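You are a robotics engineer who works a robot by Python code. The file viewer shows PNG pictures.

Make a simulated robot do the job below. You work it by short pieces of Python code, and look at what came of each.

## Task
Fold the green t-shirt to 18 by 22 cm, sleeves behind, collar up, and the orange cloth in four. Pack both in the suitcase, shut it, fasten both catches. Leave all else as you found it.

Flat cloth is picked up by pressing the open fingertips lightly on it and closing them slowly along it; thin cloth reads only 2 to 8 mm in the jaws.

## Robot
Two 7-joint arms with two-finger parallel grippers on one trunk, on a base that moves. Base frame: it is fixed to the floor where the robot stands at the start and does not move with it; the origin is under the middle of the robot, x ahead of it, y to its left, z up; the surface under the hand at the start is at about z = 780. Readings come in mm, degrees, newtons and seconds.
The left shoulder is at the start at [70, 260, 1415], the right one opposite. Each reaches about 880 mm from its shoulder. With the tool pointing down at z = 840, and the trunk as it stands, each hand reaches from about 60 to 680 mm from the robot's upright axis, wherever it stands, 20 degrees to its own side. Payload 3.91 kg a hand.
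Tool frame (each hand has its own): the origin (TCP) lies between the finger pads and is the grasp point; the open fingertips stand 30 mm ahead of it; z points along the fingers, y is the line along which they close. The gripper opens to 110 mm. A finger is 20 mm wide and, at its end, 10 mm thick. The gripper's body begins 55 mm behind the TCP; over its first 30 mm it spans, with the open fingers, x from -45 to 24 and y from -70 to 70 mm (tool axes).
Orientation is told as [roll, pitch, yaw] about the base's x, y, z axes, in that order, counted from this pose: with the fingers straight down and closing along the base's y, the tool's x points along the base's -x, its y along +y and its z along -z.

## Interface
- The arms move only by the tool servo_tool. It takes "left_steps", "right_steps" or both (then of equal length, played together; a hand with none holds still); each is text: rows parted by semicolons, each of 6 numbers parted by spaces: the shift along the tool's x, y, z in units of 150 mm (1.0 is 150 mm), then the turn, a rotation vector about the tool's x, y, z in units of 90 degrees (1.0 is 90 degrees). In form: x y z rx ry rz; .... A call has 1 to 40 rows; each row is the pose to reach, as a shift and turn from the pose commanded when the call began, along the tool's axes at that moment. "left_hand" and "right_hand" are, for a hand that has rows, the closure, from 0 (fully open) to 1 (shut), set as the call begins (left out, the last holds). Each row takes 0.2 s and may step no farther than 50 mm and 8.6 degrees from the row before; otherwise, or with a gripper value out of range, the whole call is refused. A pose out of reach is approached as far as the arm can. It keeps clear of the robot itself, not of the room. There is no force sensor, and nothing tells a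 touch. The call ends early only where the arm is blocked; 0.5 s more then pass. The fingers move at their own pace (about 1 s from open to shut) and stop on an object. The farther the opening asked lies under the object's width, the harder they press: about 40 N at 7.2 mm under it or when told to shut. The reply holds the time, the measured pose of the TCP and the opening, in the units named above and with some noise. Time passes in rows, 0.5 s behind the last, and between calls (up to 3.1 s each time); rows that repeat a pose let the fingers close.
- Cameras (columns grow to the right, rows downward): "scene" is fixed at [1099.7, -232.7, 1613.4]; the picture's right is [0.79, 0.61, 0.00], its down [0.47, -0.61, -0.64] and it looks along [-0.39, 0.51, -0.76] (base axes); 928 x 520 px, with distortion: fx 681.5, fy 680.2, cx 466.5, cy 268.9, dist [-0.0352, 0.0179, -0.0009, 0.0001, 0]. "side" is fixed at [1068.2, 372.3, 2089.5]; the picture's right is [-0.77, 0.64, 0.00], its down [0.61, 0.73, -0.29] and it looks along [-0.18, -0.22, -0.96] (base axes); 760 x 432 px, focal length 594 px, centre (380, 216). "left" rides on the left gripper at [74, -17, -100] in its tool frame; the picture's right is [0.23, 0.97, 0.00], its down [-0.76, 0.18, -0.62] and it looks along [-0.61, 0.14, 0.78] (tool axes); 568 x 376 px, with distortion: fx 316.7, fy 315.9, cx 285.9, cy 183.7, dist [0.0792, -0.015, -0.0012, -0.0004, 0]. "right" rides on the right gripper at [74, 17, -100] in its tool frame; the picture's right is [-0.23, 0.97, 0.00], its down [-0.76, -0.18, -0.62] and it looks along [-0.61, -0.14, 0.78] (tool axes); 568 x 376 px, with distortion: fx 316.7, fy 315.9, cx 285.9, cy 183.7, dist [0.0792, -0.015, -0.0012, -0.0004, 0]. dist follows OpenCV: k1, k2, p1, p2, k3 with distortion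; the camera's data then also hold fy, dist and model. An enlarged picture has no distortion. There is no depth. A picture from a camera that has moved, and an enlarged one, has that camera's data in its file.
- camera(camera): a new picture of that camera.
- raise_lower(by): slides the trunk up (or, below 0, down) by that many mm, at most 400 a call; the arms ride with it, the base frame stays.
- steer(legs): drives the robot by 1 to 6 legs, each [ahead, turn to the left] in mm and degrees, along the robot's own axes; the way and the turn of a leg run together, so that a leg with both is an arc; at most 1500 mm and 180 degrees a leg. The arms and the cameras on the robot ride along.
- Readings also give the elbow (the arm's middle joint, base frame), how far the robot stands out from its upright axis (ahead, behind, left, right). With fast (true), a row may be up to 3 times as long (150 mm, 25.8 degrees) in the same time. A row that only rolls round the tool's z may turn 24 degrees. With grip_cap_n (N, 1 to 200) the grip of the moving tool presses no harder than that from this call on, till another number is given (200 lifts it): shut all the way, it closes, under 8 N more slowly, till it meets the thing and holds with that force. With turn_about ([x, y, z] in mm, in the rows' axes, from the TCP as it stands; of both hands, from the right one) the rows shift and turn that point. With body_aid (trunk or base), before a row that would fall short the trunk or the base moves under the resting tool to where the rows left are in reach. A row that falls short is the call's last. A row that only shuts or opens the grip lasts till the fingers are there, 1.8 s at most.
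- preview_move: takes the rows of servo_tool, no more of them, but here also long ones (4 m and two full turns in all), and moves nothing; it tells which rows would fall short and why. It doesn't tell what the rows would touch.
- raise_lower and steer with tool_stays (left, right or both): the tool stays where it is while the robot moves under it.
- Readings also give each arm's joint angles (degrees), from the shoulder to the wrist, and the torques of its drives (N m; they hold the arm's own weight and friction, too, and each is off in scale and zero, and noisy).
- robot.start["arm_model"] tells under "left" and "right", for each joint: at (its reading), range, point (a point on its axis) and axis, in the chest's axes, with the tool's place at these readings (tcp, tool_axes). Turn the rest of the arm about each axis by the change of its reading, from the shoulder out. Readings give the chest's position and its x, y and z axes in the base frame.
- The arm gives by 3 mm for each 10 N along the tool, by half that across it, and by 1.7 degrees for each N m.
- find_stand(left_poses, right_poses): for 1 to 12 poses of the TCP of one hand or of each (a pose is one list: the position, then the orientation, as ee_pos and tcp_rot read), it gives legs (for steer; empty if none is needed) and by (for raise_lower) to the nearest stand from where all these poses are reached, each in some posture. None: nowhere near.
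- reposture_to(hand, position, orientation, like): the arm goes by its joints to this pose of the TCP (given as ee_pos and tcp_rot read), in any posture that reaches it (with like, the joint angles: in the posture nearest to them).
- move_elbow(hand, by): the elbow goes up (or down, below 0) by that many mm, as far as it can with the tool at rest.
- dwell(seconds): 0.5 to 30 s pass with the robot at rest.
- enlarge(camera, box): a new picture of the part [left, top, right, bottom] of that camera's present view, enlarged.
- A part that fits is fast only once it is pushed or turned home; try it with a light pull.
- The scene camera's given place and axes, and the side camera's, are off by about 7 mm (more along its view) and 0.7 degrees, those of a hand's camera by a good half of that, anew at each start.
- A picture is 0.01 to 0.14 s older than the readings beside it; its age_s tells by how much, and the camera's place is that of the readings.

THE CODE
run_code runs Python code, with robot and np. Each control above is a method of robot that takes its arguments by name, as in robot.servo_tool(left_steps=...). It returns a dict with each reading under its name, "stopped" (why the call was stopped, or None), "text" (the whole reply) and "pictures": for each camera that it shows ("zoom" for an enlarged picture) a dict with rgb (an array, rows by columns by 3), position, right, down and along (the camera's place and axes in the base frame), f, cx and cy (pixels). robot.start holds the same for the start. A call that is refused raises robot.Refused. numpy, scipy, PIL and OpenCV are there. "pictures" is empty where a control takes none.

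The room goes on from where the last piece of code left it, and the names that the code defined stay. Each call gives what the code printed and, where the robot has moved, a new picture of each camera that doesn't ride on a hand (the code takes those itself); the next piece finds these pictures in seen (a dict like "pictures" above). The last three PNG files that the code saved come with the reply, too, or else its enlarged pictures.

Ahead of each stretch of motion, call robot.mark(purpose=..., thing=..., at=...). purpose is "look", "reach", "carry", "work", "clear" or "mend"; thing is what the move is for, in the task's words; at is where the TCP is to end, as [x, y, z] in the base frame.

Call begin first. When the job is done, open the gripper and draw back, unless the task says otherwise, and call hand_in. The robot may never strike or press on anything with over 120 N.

Request:
begin()

```text
The code runs in /workdir/runs/start0.
clock: 0.0
left_ee_pos: [494.5, 385.6, 992.9]
left_tcp_rot: [0.0, 0.1, 0.0]
left_width: 110.0
left_joint angles: [66.3, 49.5, -83.1, 90.3, -78.6, -15.1, 128.4]
left_joint torques: [16.73, 5.98, 6.48, 1.93, -0.02, -0.16, -0.08]
left_elbow: [318.0, 528.0, 1311.0]
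right_ee_pos: [515.0, -114.8, 954.2]
right_tcp_rot: [0.0, 0.0, 0.0]
right_width: 110.0
right_joint angles: [20.1, -6.4, -17.1, 87.9, 0.3, -108.9, 17.9]
right_joint torques: [14.67, -4.44, -0.11, 8.32, -0.09, -0.09, -0.14]
right_elbow: [227.0, -209.0, 1073.0]
trunk travel left (down, up): [-925.0, 15.0]
robot x, y, heading: [1.5, 0.7, 0.0]
stands out: [570.0, 280.0, 600.0, 320.0]
chest position: [0.2, 0.2, 1415.1]
chest axes: [[1.0, 0.0, -0.0002], [0.0, 1.0, -0.0002], [0.0002, 0.0002, 1.0]]
at 0 s; pictures: scene, side
```

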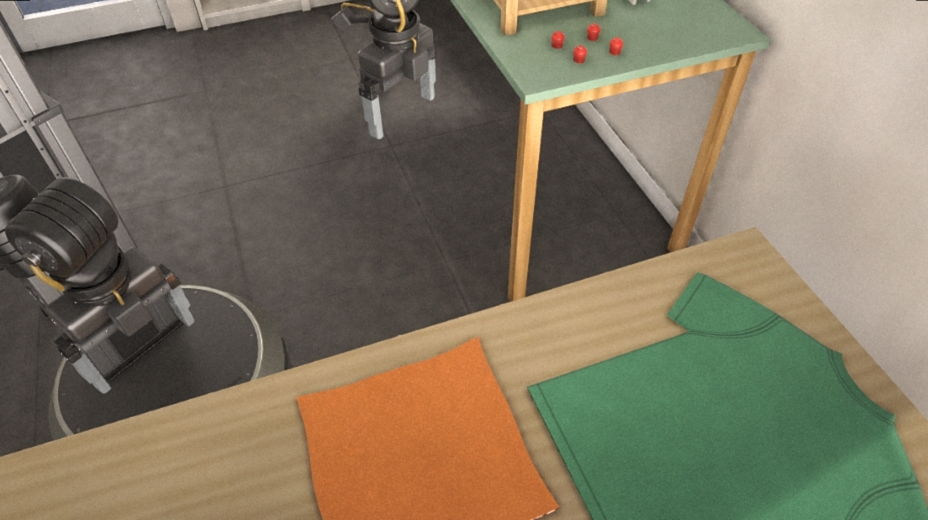

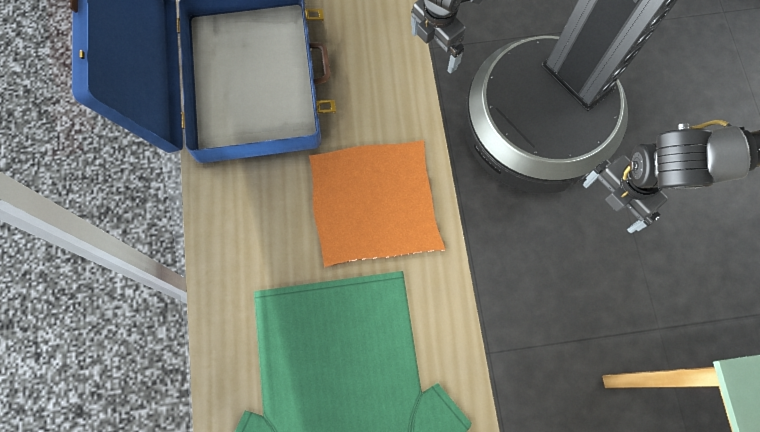

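```python
import numpy as np, cv2, json
from PIL import Image
print(robot.start.keys())
for k,v in robot.start.items():
    if k not in ('pictures','text'): print(k, v)
for k,p in robot.start['pictures'].items():
    print(k, {a:(b if a!='rgb' else b.shape) for a,b in p.items()})
print([m for m in dir(robot) if not m.startswith('_')])
```

```text
dict_keys(['stopped', 'text', 'clock', 'left_ee_pos', 'left_tcp_rot', 'left_width', 'left_joint angles', 'left_joint torques', 'left_elbow', 'right_ee_pos', 'right_tcp_rot', 'right_width', 'right_joint angles', 'right_joint torques', 'right_elbow', 'trunk travel left (down, up)', 'robot x, y, heading', 'stands out', 'chest position', 'chest axes', 'pictures', 'arm_model'])
stopped None
clock 0.0
left_ee_pos [494.5, 385.6, 992.9]
left_tcp_rot [0.0, 0.1, 0.0]
left_width 110.0
left_joint angles [66.3, 49.5, -83.1, 90.3, -78.6, -15.1, 128.4]
left_joint torques [16.73, 5.98, 6.48, 1.93, -0.02, -0.16, -0.08]
left_elbow [318.0, 528.0, 1311.0]
right_ee_pos [515.0, -114.8, 954.2]
right_tcp_rot [0.0, 0.0, 0.0]
right_width 110.0
right_joint angles [20.1, -6.4, -17.1, 87.9, 0.3, -108.9, 17.9]
right_joint torques [14.67, -4.44, -0.11, 8.32, -0.09, -0.09, -0.14]
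right_elbow [227.0, -209.0, 1073.0]
trunk travel left (down, up) [-925.0, 15.0]
robot x, y, heading [1.5, 0.7, 0.0]
stands out [570.0, 280.0, 600.0, 320.0]
chest position [0.2, 0.2, 1415.1]
chest axes [[1.0, 0.0, -0.0002], [0.0, 1.0, -0.0002], [0.0002, 0.0002, 1.0]]
arm_model {'left': {'at': [66.35, 49.54, -83.14, 90.31, -78.61, -15.11, 128.39], 'range': [[-66.0, 170.0], [-23.0, 147.0], [-147.0, 147.0], [2.0, 144.0], [-84.0, 84.0], [-115.0, 115.0], [-172.0, 172.0]], 'point': [[69.8, 187.5, 0.1], [69.8, 259.9, 0.1], [137.2, 346.3, -29.4], [317.6, 527.9, -104.3], [507.1, 400.9, -157.0], [494.5, 385.1, -231.9], [494.4, 385.1, -286.9]], 'axis': [[0.0, -1.0, -0.0002], [0.4011, -0.0002, 0.916], [-0.5944, -0.761, 0.2601], [-0.3149, -0.0773, -0.946], [-0.5984, -0.7574, 0.2612], [-0.7844, 0.6203, 0.0016], [0.0016, -0.0007, 1.0]], 'slides': [False, False, False, False, False, False, False], 'tcp': [494.2, 385.2, -421.9], 'tool_axes': [[-1.0, -0.0009, 0.0016], [-0.0008, 1.0, 0.0007], [-0.0016, 0.0007, -1.0]]}, 'right': {'at': [20.14, -6.35, -17.08, 87.86, 0.3, -108.92, 17.94], 'range': [[-66.0, 170.0], [-23.0, 147.0], [-147.0, 147.0], [2.0, 144.0], [-84.0, 84.0], [-115.0, 115.0], [-172.0, 172.0]], 'point': [[69.8, -188.0, 0.1], [69.8, -260.4, 0.0], [108.6, -247.8, -105.9], [226.8, -209.4, -341.9], [444.8, -137.7, -295.9], [514.6, -115.1, -270.7], [514.6, -115.1, -325.7]], 'axis': [[0.0, -1.0, -0.0002], [-0.9388, 0.0001, -0.3444], [0.3423, 0.1108, -0.933], [0.3122, -0.95, 0.0017], [0.3089, 0.0998, -0.9459], [0.3074, -0.9516, 0.0], [0.0003, 0.0001, -1.0]], 'slides': [False, False, False, False, False, False, False], 'tcp': [514.7, -115.1, -460.7], 'tool_axes': [[-1.0, 0.0007, -0.0003], [0.0007, 1.0, 0.0001], [0.0003, 0.0001, -1.0]]}}
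scene {'position': array([1099.7, -232.7, 1613.4]), 'right': array([0.7916, 0.6111, 0.    ]), 'down': array([ 0.4671, -0.6051, -0.6448]), 'along': array([-0.394 ,  0.5104, -0.7644]), 'f': 681.5, 'cx': 466.5, 'cy': 268.9, 'fy': 680.2, 'dist': array([-0.0352,  0.0179, -0.0009,  0.0001,  0.    ]), 'model': 'radial', 'age_s': 0.088, 'rgb': (520, 928, 3)}
right {'position': array([ 441.5,  -97. , 1054.3]), 'right': array([ 0.2284,  0.9736, -0.0011]), 'down': array([ 0.7616, -0.178 ,  0.6231]), 'along': array([ 0.6064, -0.1431, -0.7821]), 'f': 316.7, 'cx': 285.9, 'cy': 183.7, 'fy': 315.9, 'dist': array([ 0.0792, -0.015 , -0.0012, -0.0004,  0.    ]), 'model': 'radial', 'age_s': 0.039, 'rgb': (376, 568, 3)}
left {'position': array([ 422.3,  368.9, 1093.3]), 'right': array([-0.2273,  0.9739, -0.    ]), 'down': array([0.7631, 0.1781, 0.6212]), 'along': array([ 0.6049,  0.1413, -0.7837]), 'f': 316.7, 'cx': 285.9, 'cy': 183.7, 'fy': 315.9, 'dist': array([ 0.0792, -0.015 , -0.0012, -0.0004,  0.    ]), 'model': 'radial', 'age_s': 0.045, 'rgb': (376, 568, 3)}
side {'position': array([1068.2,  372.3, 2089.5]), 'right': array([-0.7672,  0.6414,  0.    ]), 'down': array([ 0.6144,  0.7349, -0.2871]), 'along': array([-0.1841, -0.2203, -0.9579]), 'f': 593.5, 'cx': 380.0, 'cy': 216.0, 'age_s': 0.099, 'rgb': (432, 760, 3)}
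['Refused', 'start']
at 0 s; pictures: none, as the robot has not moved
```

```python
def proj(p, P):
    P=np.atleast_2d(np.array(P,float)); d=P-p['position']
    x=d@p['right']; y=d@p['down']; z=d@p['along']
    xn=x/z; yn=y/z
    if 'dist' in p and p['dist'] is not None:
        k1,k2,p1,p2,k3=p['dist']; r2=xn*xn+yn*yn
        r2c=np.minimum(r2,2.0)
        rad=1+k1*r2c+k2*r2c**2+k3*r2c**3
        xd=xn*rad+2*p1*xn*yn+p2*(r2+2*xn*xn); yd=yn*rad+p1*(r2+2*yn*yn)+2*p2*xn*yn
        xn,yn=xd,yd
    uv=np.stack([p['f']*xn+p['cx'], p.get('fy',p['f'])*yn+p['cy']],1)
    uv[z<=0]=-1e4
    return uv
def ray(p,u,v):
    xn=(u-p['cx'])/p['f']; yn=(v-p['cy'])/p.get('fy',p['f'])
    if 'dist' in p and p['dist'] is not None:
        o=cv2.undistortPoints(np.array([[[xn,yn]]],float),np.eye(3),np.array(p['dist'],float))[0,0]; xn,yn=o
    d=xn*p['right']+yn*p['down']+p['along']; return d/np.linalg.norm(d)
def bp(p,u,v,z=780):
    d=ray(p,u,v); t=(z-p['position'][2])/d[2]; return p['position']+t*d
def tri(obs):
    A=np.zeros((3,3)); b=np.zeros(3)
    for p,u,v in obs:
        d=ray(p,u,v); M=np.eye(3)-np.outer(d,d); A+=M; b+=M@p['position']
    X=np.linalg.solve(A,b)
    res=[np.linalg.norm(np.cross(X-p['position'],ray(p,u,v))) for p,u,v in obs]
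    return X,np.round(res,1)
def ortho(p,x0,x1,y0,y1,z=780,s=1.0,grid=100,name=None):
    # picture: up = +x, left = +y
    xs=np.arange(x1,x0,-1/s); ys=np.arange(y1,y0,-1/s)
    X,Y=np.meshgrid(xs,ys,indexing='ij')
    uv=proj(p,np.stack([X.ravel(),Y.ravel(),np.full(X.size,z)],1)).astype(np.float32)
    im=cv2.remap(p['rgb'],uv[:,0].reshape(X.shape),uv[:,1].reshape(X.shape),cv2.INTER_CUBIC)
    im=np.ascontiguousarray(im)
    if grid:
        ov=im.copy()
        for gx in np.arange(np.ceil(x0/grid)*grid,x1,grid):
            r=int(round((x1-gx)*s)); cv2.line(ov,(0,r),(im.shape[1],r),(255,255,255),1); cv2.putText(im,str(int(gx)),(2,r-2),0,0.4,(255,255,0),1);cv2.putText(ov,str(int(gx)),(2,r-2),0,0.4,(255,255,0),1)
        for gy in np.arange(np.ceil(y0/grid)*grid,y1,grid):
            c=int(round((y1-gy)*s)); cv2.line(ov,(c,0),(c,im.shape[0]),(255,255,255),1); cv2.putText(im,str(int(gy)),(c+2,12),0,0.4,(255,255,0),1);cv2.putText(ov,str(int(gy)),(c+2,12),0,0.4,(255,255,0),1)
        im=cv2.addWeighted(im,0.7,ov,0.3,0)
    if name: Image.fromarray(im).save(name)
    return im
def save(p,name,s=1):
    im=p['rgb'] if isinstance(p,dict) else p
    if s!=1: im=cv2.resize(im,None,fx=s,fy=s,interpolation=cv2.INTER_CUBIC)
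    Image.fromarray(im).save(name)
S0=robot.start['pictures']
a=ortho(S0['side'],200,1500,-700,1000,s=0.6)
b=ortho(S0['scene'],200,1500,-700,1000,s=0.6)
save(a,'a.png');save(b,'b.png')
save(np.vstack([S0['left']['rgb'],S0['right']['rgb']]),'c.png',1.5)
```

```text
at 0 s; pictures: a.png, b.png, c.png
```

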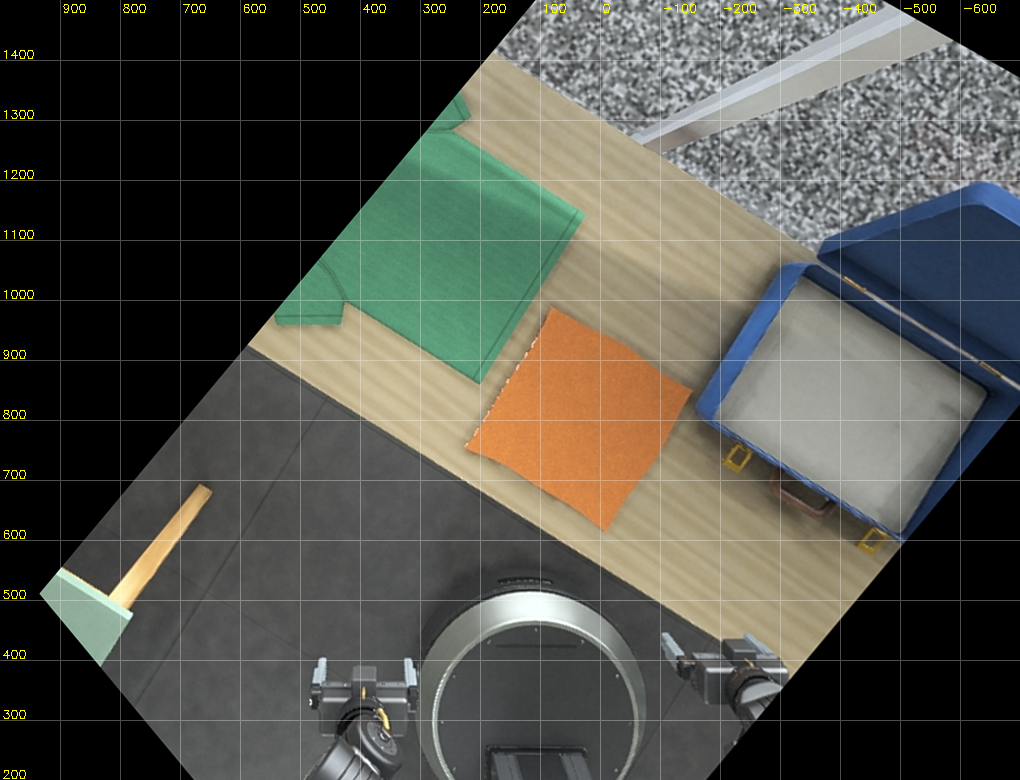

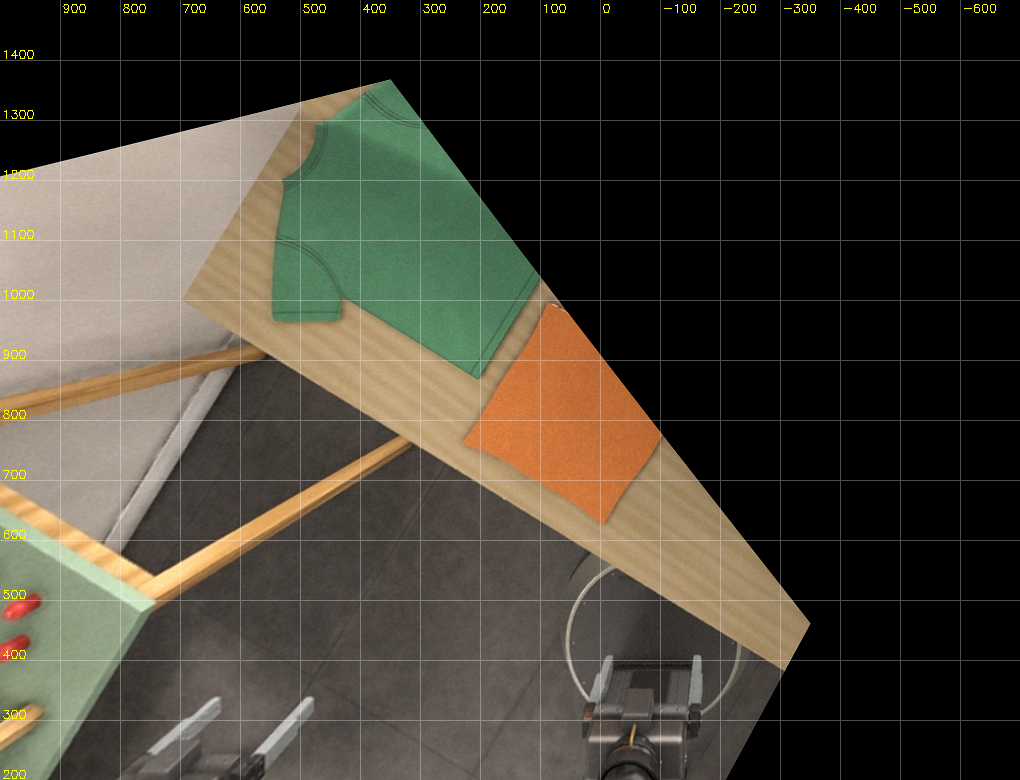

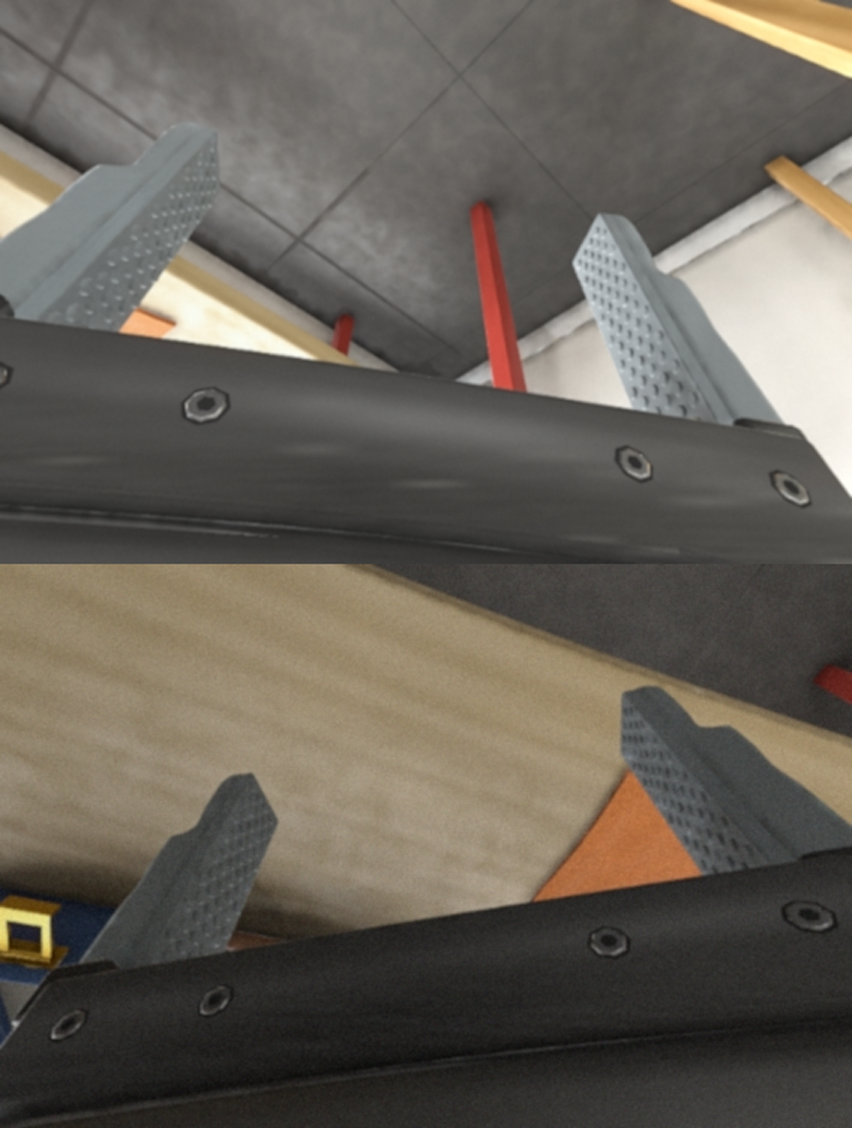

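```python
z1=robot.enlarge(camera='side',box=[60,0,360,180])['pictures']['zoom']
z2=robot.enlarge(camera='side',box=[270,0,370,130])['pictures']['zoom']
z3=robot.enlarge(camera='scene',box=[640,240,928,520])['pictures']['zoom']
for z in (z1,z2,z3): print({a:(b if a!='rgb' else b.shape) for a,b in z.items()})
save(z1,'a.png');save(z2,'b.png');save(z3,'c.png')
```

```text
{'position': array([1068.2,  372.3, 2089.5]), 'right': array([-0.7672,  0.6414,  0.    ]), 'down': array([ 0.6144,  0.7349, -0.2871]), 'along': array([-0.1841, -0.2203, -0.9579]), 'f': 1424.3, 'cx': 788.0, 'cy': 518.4, 'age_s': 0.099, 'rgb': (432, 760, 3)}
{'position': array([1068.2,  372.3, 2089.5]), 'right': array([-0.7672,  0.6414,  0.    ]), 'down': array([ 0.6144,  0.7349, -0.2871]), 'along': array([-0.1841, -0.2203, -0.9579]), 'f': 1972.1, 'cx': 579.4, 'cy': 717.8, 'age_s': 0.099, 'rgb': (432, 760, 3)}
{'position': array([1099.7, -232.7, 1613.4]), 'right': array([0.7916, 0.6111, 0.    ]), 'down': array([ 0.4671, -0.6051, -0.6448]), 'along': array([-0.394 ,  0.5104, -0.7644]), 'f': 1239.7, 'cx': 39.4, 'cy': 52.8, 'age_s': 0.088, 'rgb': (518, 928, 3)}
at 0 s; pictures: a.png, b.png, c.png
```

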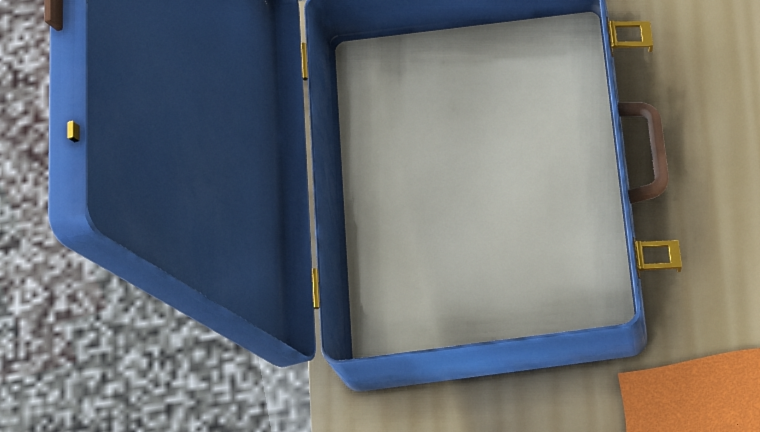

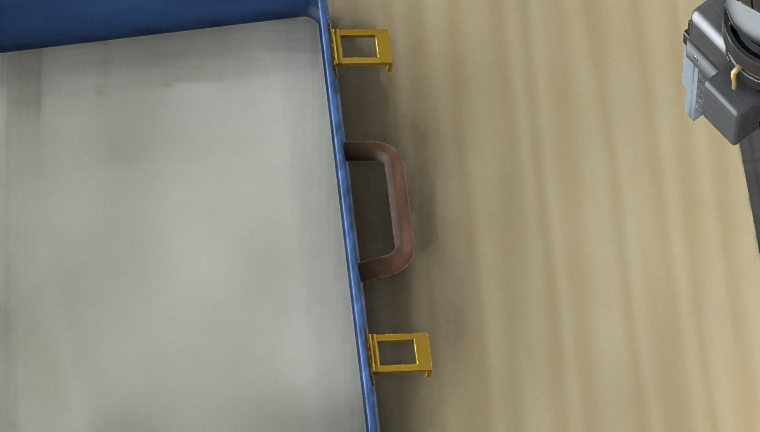

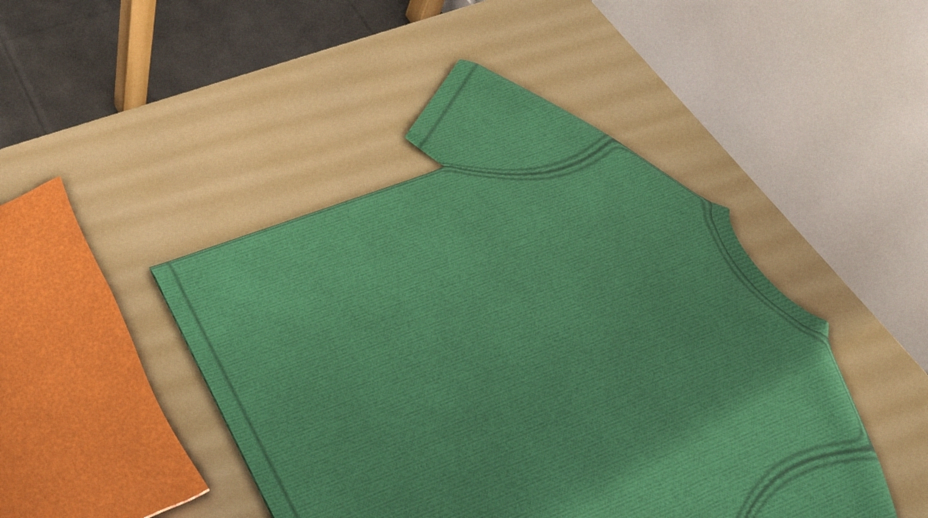

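```python
sd=S0['side']; sc=S0['scene']
# common points
pts={'cloth_nl':((444.5,250),(478.5,338)),'cloth_nr':((424,141.5),(297,397)),'cloth_fl':((325,266),(559,510)),
'hem_near':((402.5,271.5),(528,386)),'armpit':((421,393),(687,332)),'cuff_low':((438.5,384),(668,315)),'cuff_up':((471,427),(699,273)),
'gtab':((714,361),(525,96))}
for k,(a,b) in pts.items():
    X,r=tri([(sd,*a),(sc,*b)]); print(k,X.round(1),r,bp(sd,*a).round(1),bp(sc,*b).round(1))
for nm,p,l in [('side near',sd,[(430,45),(498,431)]),('side far',sd,[(182,160),(191,431)]),('scene near',sc,[(0,456),(755,227)]),('scene end',sc,[(755,227),(927,418)])]:
    A=bp(p,*l[0]);B=bp(p,*l[1]); print(nm,A.round(),B.round(),np.degrees(np.arctan2(B[1]-A[1],B[0]-A[0])).round(2))
save(sd,'a.png',2); save(sc,'b.png',1.7)
```

```text
cloth_nl [761.1 227.8 781. ] [4.8 4.8] [756.  226.5 780. ] [765.7 228.9 780. ]
cloth_nr [619.   -3.5 775.2] [4.4 4.4] [616.3  -4.1 780. ] [626.5  -3.8 780. ]
cloth_fl [993.2  83.  782. ] [6.6 6.6] [986.5  81.9 780. ] [999.6  84.2 780. ]
hem_near [865.9 204.3 783.1] [4.3 4.3] [861.1 203.1 780. ] [869.5 206.3 780. ]
armpit [1003.   426.7  780. ] [2.4 2.4] [1000.6  426.5  780. ] [1005.4  426.8  780. ]
cuff_low [964.3 436.8 781.2] [4.2 4.2] [960.1 436.5 780. ] [968.3 438.  780. ]
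cuff_up [967.3 544.7 779. ] [2.1 2.1] [965.3 544.4 780. ] [969.5 543.8 780. ]
gtab [466.7 786.4 760.4] [0.6 0.6] [474.9 780.2 780. ] [482.  762.9 780. ]
side near [ 431. -193.  780.] [928. 586. 780.] 57.51
side far [1088. -336.  780.] [1417.  177.  780.] 57.32
scene near [ 382. -306.  780.] [1001.  697.  780.] 58.33
scene end [1001.  697.  780.] [1331.  496.  780.] -31.23
at 0 s; pictures: a.png, b.png
```

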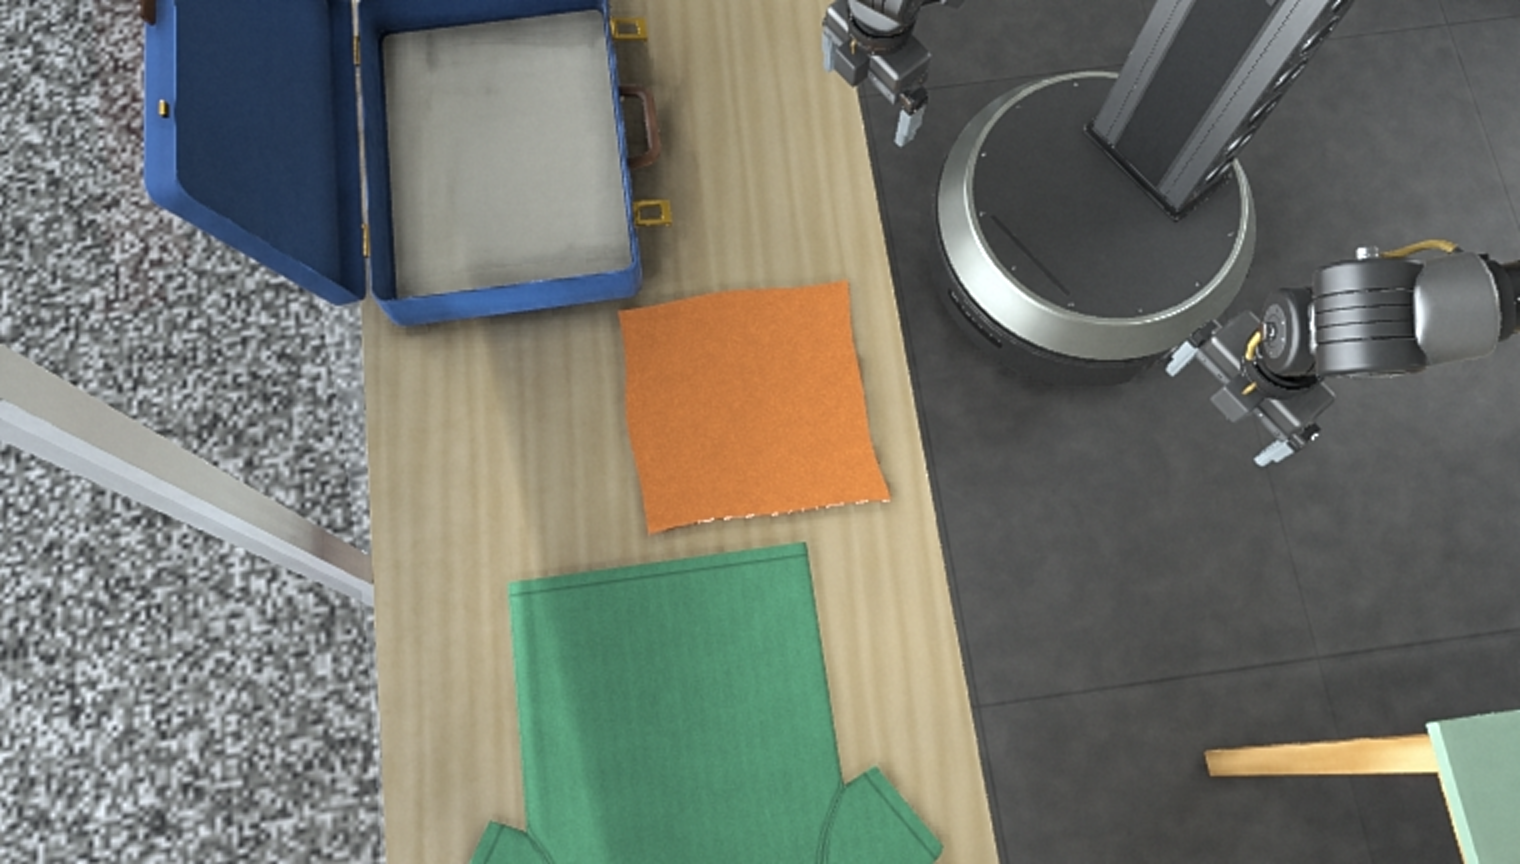

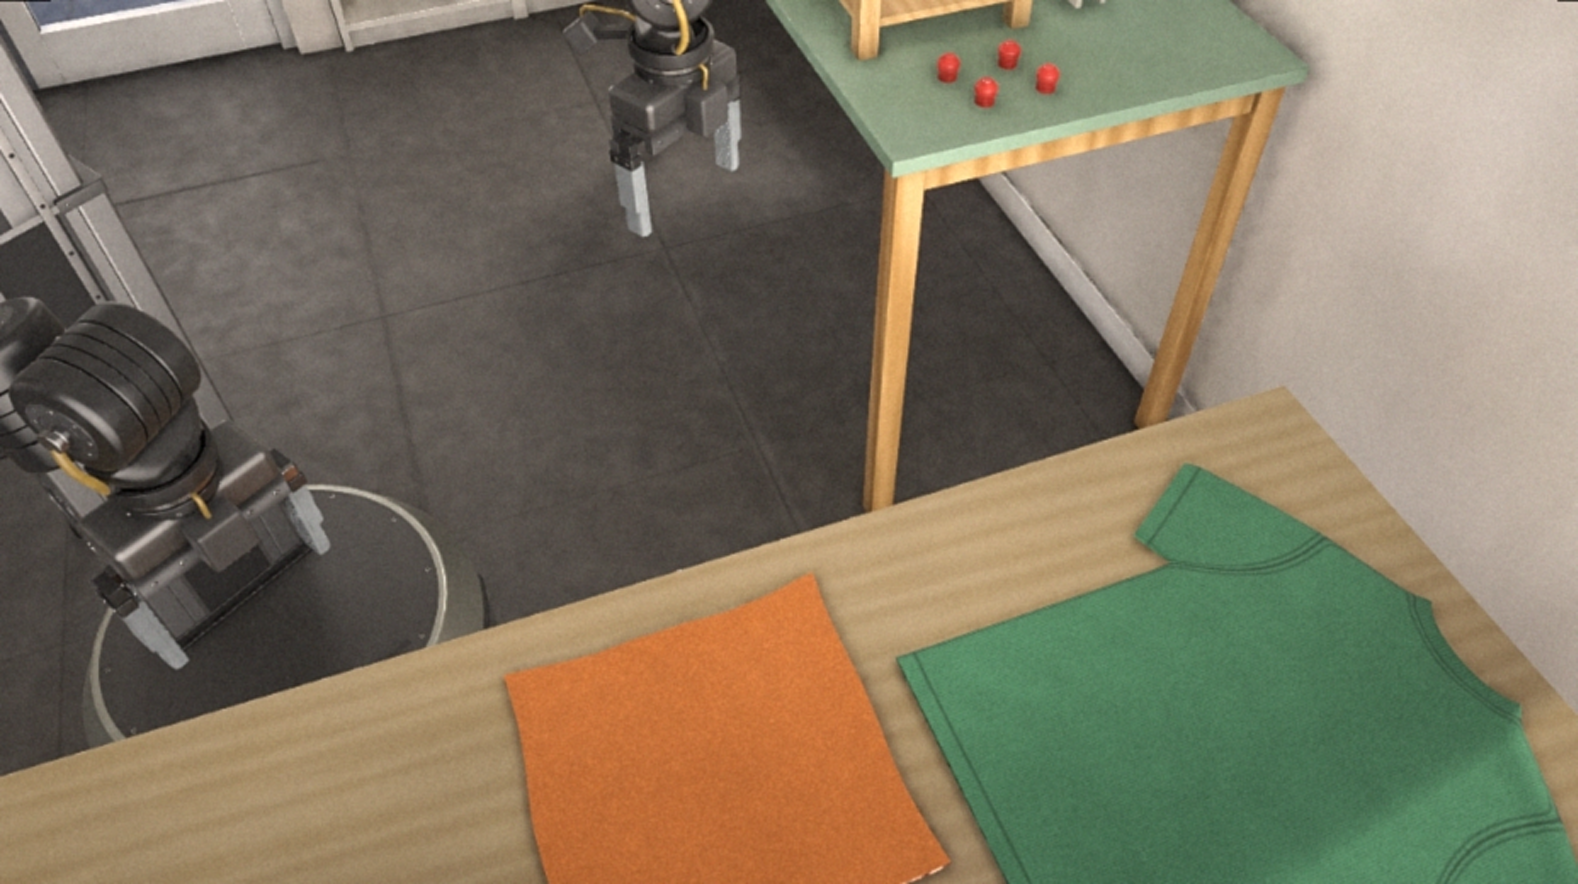

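```python
TH=np.radians(-32.0)
RT=np.array([[np.cos(TH),-np.sin(TH),0],[np.sin(TH),np.cos(TH),0],[0,0,1]])  # table->base
def T2B(P): return np.array(P,float)@RT.T
def B2T(P): return np.array(P,float)@RT
def tcam(p):
    q=dict(p)
    for k in('position','right','down','along'): q[k]=B2T(p[k])
    return q
def bpt(p,u,v,z=780): return B2T(bp(p,u,v,z))
def ortt(p,*a,**k): return ortho(tcam(p),*a,**k)
a=ortt(sd,400,1200,-300,1200,s=0.9); b=ortt(sc,400,1200,-300,1200,s=0.9)
save(a,'a.png');save(b,'b.png')
print('gleg foot',bpt(sc,517,300,0),bpt(sd,604,381,0),'gleg2',bpt(sc,678,250,0))
print('gtab corner',bpt(sc,525,96,760),bpt(sc,769,42,760),bpt(sc,451,0,760))
print('wall foot',bpt(sc,575,108,0),bpt(sc,668,222,0))
L=S0['left'];R=S0['right']
print('red legs',bpt(L,482/1.5,207/1.5,0),bpt(L,345/1.5,318/1.5,0),bpt(R,820/1.5,(678-564)/1.5,0))
print('wall',bpt(L,460/1.5,376/1.5,0),bpt(L,850/1.5,135/1.5,0),'far wall',bpt(L,2,125/1.5,0),bpt(L,390/1.5,368/1.5,0), 'gleg2',bpt(L,775/1.5,162/1.5,0))
print('robot',B2T([1.5,.7,0]),B2T(robot.start['left_ee_pos']),B2T(robot.start['right_ee_pos']))
```

```text
gleg foot [-53.81620199 957.31660595   0.        ] [-49.78626004 944.71124923   0.        ] gleg2 [ -60.07399778 1516.58132941    0.        ]
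gtab corner [-20.73294303 914.81051048 760.        ] [ -19.36097936 1527.92980105  760.        ] [-449.71653534  902.4533947   760.        ]
wall foot [-841.02199905 1537.33252299    0.        ] [-179.17880914 1551.90835843    0.        ]
red legs [ 512.31151316 1086.22166933    0.        ] [1081.85888762 1085.95435087    0.        ] [ 530.00070511 1073.5491468     0.        ]
wall [1014.9389178  1548.61963028    0.        ] [-195.70570328 1539.1300212     0.        ] far wall [1147.59312083  170.28131306    0.        ] [1157.94795281 1346.38288924    0.        ] gleg2 [ -57.37350564 1489.5264425     0.        ]
robot [0.90112866 1.38851256 0.        ] [215.02291526 589.05242204 992.9       ] [497.57950105 175.55249964 954.2       ]
at 0 s; pictures: a.png, b.png
```

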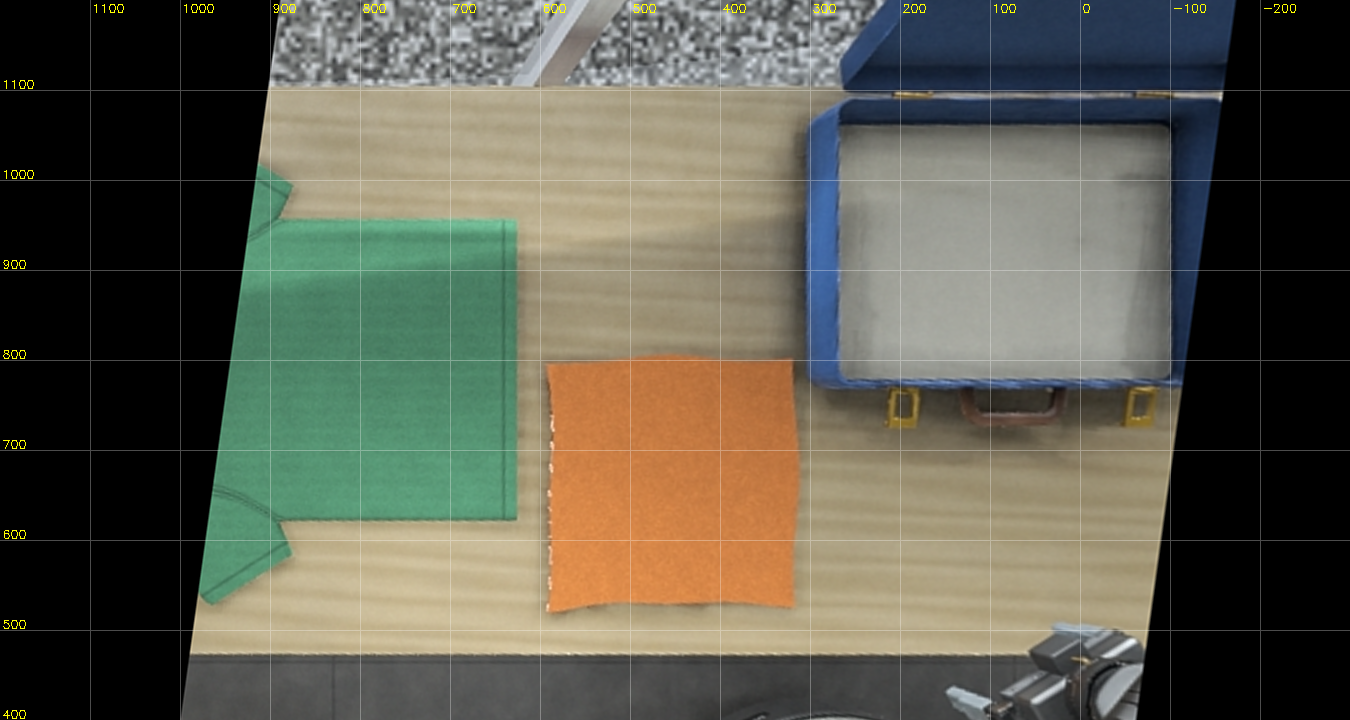

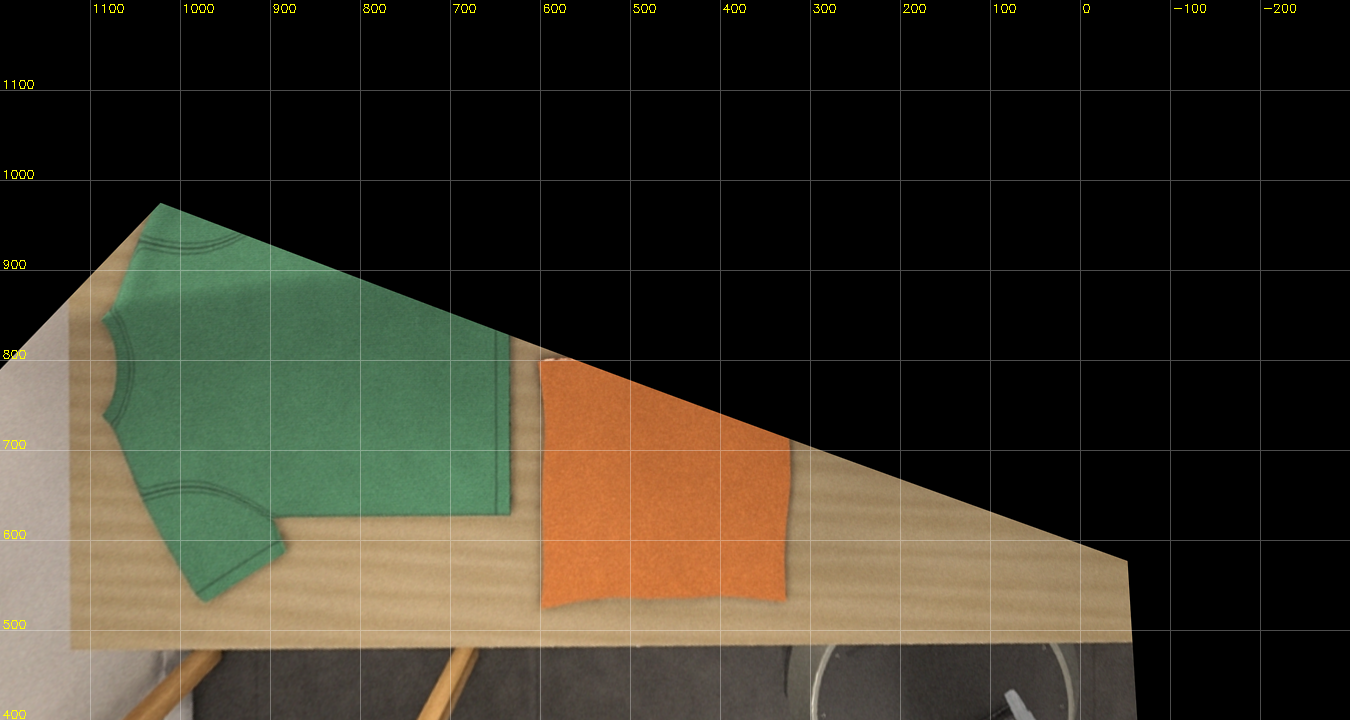

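```python
from scipy.spatial.transform import Rotation as Rot, Slerp
from scipy.optimize import least_squares
AM=robot.start['arm_model']
R0=np.diag([-1.,1.,-1.])
def rpy2R(r): return Rot.from_euler('xyz',r,degrees=True).as_matrix()@R0
def R2rpy(R): return Rot.from_matrix(R@R0.T).as_euler('xyz',degrees=True)
def Rax(a,deg): return Rot.from_rotvec(np.array(a,float)/np.linalg.norm(a)*np.radians(deg)).as_matrix()
def rodr(a,t):
    K=np.array([[0,-a[2],a[1]],[a[2],0,-a[0]],[-a[1],a[0],0]]); return np.eye(3)+np.sin(t)*K+(1-np.cos(t))*K@K
for h in AM:
    AM[h]['_a']=[np.array(a)/np.linalg.norm(a) for a in AM[h]['axis']]; AM[h]['_p']=np.array(AM[h]['point'])
def fk(h,q,full=False):
    m=AM[h]; R=np.eye(3); t=np.zeros(3); pts=[];axs=[]
    for i in range(7):
        p=m['_p'][i]; a=m['_a'][i]
        pts.append(R@p+t); axs.append(R@a)
        Ri=rodr(a,np.radians(q[i]-m['at'][i])); t=R@(p-Ri@p)+t; R=R@Ri
    P=R@np.array(m['tcp'])+t; RR=R@np.array(m['tool_axes']).T
    return (P,RR,np.array(pts),np.array(axs)) if full else (P,RR)
def jac(h,q):
    P,R,pts,axs=fk(h,q,True)
    return P,R,np.vstack([np.cross(axs,P-pts).T,axs.T]),pts
def ik(h,P,R,q0,it=150):
    rg=np.array(AM[h]['range']); q=np.array(q0,float); mid=rg.mean(1); half=(rg[:,1]-rg[:,0])/2
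    for k in range(it):
        p,r,J,pts=jac(h,q)
        e=np.r_[(P-p)/200,Rot.from_matrix(R@r.T).as_rotvec()]
        J=J.copy();J[:3]/=200
        Ji=J.T@np.linalg.inv(J@J.T+1e-3*np.eye(6))
        n=-((q-mid)/half)**5*(0.15 if k<it-25 else 0)
        dq=Ji@e+(np.eye(7)-Ji@J)@n
        s=np.abs(dq).max(); 
        if s>0.25: dq*=0.25/s
        q=np.clip(q+np.degrees(dq),rg[:,0]+1,rg[:,1]-1)
    p,r,J,pts=jac(h,q)
    return q,np.linalg.norm(P-p),np.degrees(np.linalg.norm(Rot.from_matrix(R@r.T).as_rotvec())),pts,np.min(half-np.abs(q-mid))
print(fk('left',AM['left']['at']))
for h in AM: 
    p=AM[h]['_p']; print(h,np.linalg.norm(np.diff(p,axis=0),axis=1).round())
print('column',[bp(sd,u,v,z).round() for (u,v) in [(543,63),(590,108),(615,80)] for z in (150,200,250)])
print('base',[bp(sd,u,v,z).round() for (u,v) in [(469,105),(627,110),(545,181),(545,36)] for z in (100,150)])
qn={'left':[30,30,-20,80,0,-90,0],'right':[30,30,-20,80,0,-90,0]}
for h in AM: print(h,fk(h,qn[h]))
```

```text
(array([ 494.2,  385.2, -421.9]), array([[-1.0e+00, -8.0e-04, -1.6e-03],
       [-9.0e-04,  1.0e+00,  7.0e-04],
       [ 1.6e-03,  7.0e-04, -1.0e+00]]))
left [ 72. 113. 267. 234.  78.  55.]
right [ 72. 113. 267. 234.  78.  55.]
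column [array([-146., -140.,  150.]), array([-114., -127.,  200.]), array([ -83., -114.,  250.]), array([-147.,  100.,  150.]), array([-116.,  107.,  200.]), array([-84., 114., 250.]), array([-299.,   79.,  150.]), array([-263.,   87.,  200.]), array([-228.,   94.,  250.])]
base [array([ 157., -203.,  100.]), array([ 180., -189.,  150.]), array([-277.,  187.,  100.]), array([-243.,  191.,  150.]), array([151., 192., 100.]), array([174., 196., 150.]), array([-265., -233.,  100.]), array([-232., -218.,  150.])]
left (array([ 618.82322191,  496.88525535, -391.32742369]), array([[-0.96084364,  0.06126222,  0.27026242],
       [ 0.20480393,  0.8137179 ,  0.5439562 ],
       [-0.18664998,  0.57802357, -0.79440098]]))
right (array([ 618.7668903 , -497.05079438, -391.64582241]), array([[-0.96086356, -0.06113626,  0.27019266],
       [-0.20467977,  0.81392674, -0.54371837],
       [-0.18667616, -0.57774225, -0.79458565]]))
at 0 s; pictures: none, as the robot has not moved
```

```python
def ori(yaw,lean=(0,0)):
    # table-frame tool rotation; lean=(du,dv) deg: the gripper's body leans toward +u / +v
    R=Rax([0,0,1],yaw)@R0
    l=np.hypot(*lean)
    if l>1e-6: R=Rax([-lean[1],lean[0],0],l)@R
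    return R
def rel(stand,P,R):
    ub,vb,ph,zc=stand; Rs=Rax([0,0,1],ph)
    return Rs.T@(np.array(P,float)-[ub,vb,zc]),Rs.T@R
seeds=[[20,10,-17,88,0,-100,0],[40,40,-50,90,-40,-60,60],[66,50,-83,90,-70,-15,100],[0,40,-30,110,-20,-90,-60],[50,10,-50,50,-30,-60,-60]]
def best(h,stand,P,R):
    p,r=rel(stand,P,R); out=[]
    for s in seeds:
        s=np.array(s,float)
        q,e,a,pts,mg=ik(h,p,r,s,80)
        out.append((e+3*a-(min(mg,30)*0.05),q,e,a,pts,mg))
    out.sort(key=lambda x:x[0]); return out[0][1:]
def chk(stand,lst):
    for nm,h,P,R in lst:
        q,e,a,pts,mg=best(h,stand,P,R)
        print(f'{nm:8s}{h:6s}',q.round(),f'err {e:.0f} {a:.0f} marg {mg:.0f} elbow',(pts[3]+[0,0,stand[3]]).round())
lst=[('f1 pick','left',(545,955,812),ori(-90)),('f1 put','left',(850,955,815),ori(-90,(35,0))),
('f1 pick','right',(635,645,812),ori(90)),('f1 put','right',(765,645,815),ori(90,(35,0))),
('f2 pick','left',(1035,955,812),ori(-90)),('f2 put','left',(725,955,815),ori(-90,(-35,0))),
('f2 pick','right',(945,645,812),ori(90)),('f2 put','right',(815,645,815),ori(90,(-35,0))),
('f3 pick','left',(865,1050,812),ori(-90)),('f3 put','left',(865,645,825),ori(-90,(0,-30))),
('f3 pick','right',(715,1050,812),ori(90)),('f3 put','right',(715,645,825),ori(90,(0,-30)))]
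for st in [(380,775,0,1300),(380,775,0,1220)]:
    print(st); chk(st,lst)
```

```text
(380, 775, 0, 1300)
f1 pick left   [ -28.   20.  -34.  136.   -1. -102.  -50.] err 0 0 marg 8 elbow [-75. 375. 969.]
f1 put  left   [  75.    2. -132.   48.  -72.   42.   45.] err 0 0 marg 12 elbow [ 431.  249. 1183.]
f1 pick right  [  68.   10. -123.  124.  -71.  -39.  115.] err 0 0 marg 13 elbow [ 412. -299. 1140.]
f1 put  right  [  74.    9. -119.   75.  -69.   24.   66.] err 0 0 marg 15 elbow [ 428. -291. 1179.]
f2 pick left   [ 54.   1. -15.  26. -49. -73. -34.] err 0 0 marg 24 elbow [ 392.  258. 1100.]
f2 put  left   [ 39.  36. -94. 124. -52. -87.  55.] err 0 0 marg 20 elbow [ 274.  456. 1047.]
f2 pick right  [  71.    9. -103.   60.  -67.   -8.   51.] err 0 0 marg 17 elbow [ 426. -293. 1172.]
f2 put  right  [ 30.  31. -79. 113.  -5. -81.  -4.] err 0 0 marg 31 elbow [ 245. -428. 1008.]
f3 pick left   [  69.   35. -102.   90.  -65.  -17.   52.] err 0 0 marg 19 elbow [ 373.  454. 1179.]
f3 put  left   [  48.  -22.  -45.   20.  -25. -100.  -14.] err 173 14 marg 1 elbow [ 339.   98. 1087.]
f3 pick right  [ 22. -22. -55.  51. -11. -92. -17.] err 182 14 marg 1 elbow [215. -95. 991.]
f3 put  right  [ 40.  42. -77. 117. -54. -27.  51.] err 0 0 marg 27 elbow [ 269. -491. 1074.]
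(380, 775, 0, 1220)
f1 pick left   [ -24.   18.  -35.  143.   -1. -114.  -50.] err 33 1 marg 1 elbow [-58. 361. 877.]
f1 put  left   [  86.    8. -128.   67.  -72.   41.   55.] err 0 0 marg 12 elbow [ 446.  289. 1176.]
f1 pick right  [  83.    2. -127.  138.  -69.  -32.  132.] err 0 0 marg 6 elbow [ 444. -251. 1155.]
f1 put  right  [  84.   12. -119.   90.  -68.   28.   76.] err 0 0 marg 16 elbow [ 442. -313. 1166.]
f2 pick left   [  49.   -4.    7.   46.  -57. -100.  -35.] err 0 0 marg 15 elbow [377. 237. 998.]
f2 put  left   [  3.  32. -44. 138. -32. -95.  -6.] err 0 0 marg 6 elbow [108. 442. 889.]
f2 pick right  [  84.   12. -110.   74.  -68.   -0.   64.] err 0 0 marg 16 elbow [ 443. -309. 1168.]
f2 put  right  [  8.  15. -33. 124. -39. -95. -16.] err 0 0 marg 20 elbow [ 148. -340.  857.]
f3 pick left   [  83.   37. -110.  101.  -68.  -10.   63.] err 0 0 marg 16 elbow [ 385.  465. 1171.]
f3 put  left   [  45.  -22.  -52.   40.    2. -114.  -39.] err 127 9 marg 1 elbow [325.  96. 992.]
f3 pick right  [  22.  -22.  -59.   64.    9. -107.  -33.] err 178 15 marg 1 elbow [214. -94. 911.]
f3 put  right  [ 57.  44. -87. 130. -57. -24.  70.] err 0 0 marg 14 elbow [ 319. -499. 1062.]
at 0 s; pictures: none, as the robot has not moved
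```

```python
z1=robot.enlarge(camera='side',box=[310,225,450,305])['pictures']['zoom']
z2=robot.enlarge(camera='scene',box=[770,320,928,440])['pictures']['zoom']
z3=robot.enlarge(camera='scene',box=[650,260,810,360])['pictures']['zoom']
save(z1,'a.png',1.5);save(z2,'b.png',1.3);save(z3,'c.png',1.3)
```

```text
at 0 s; pictures: a.png, b.png, c.png
```

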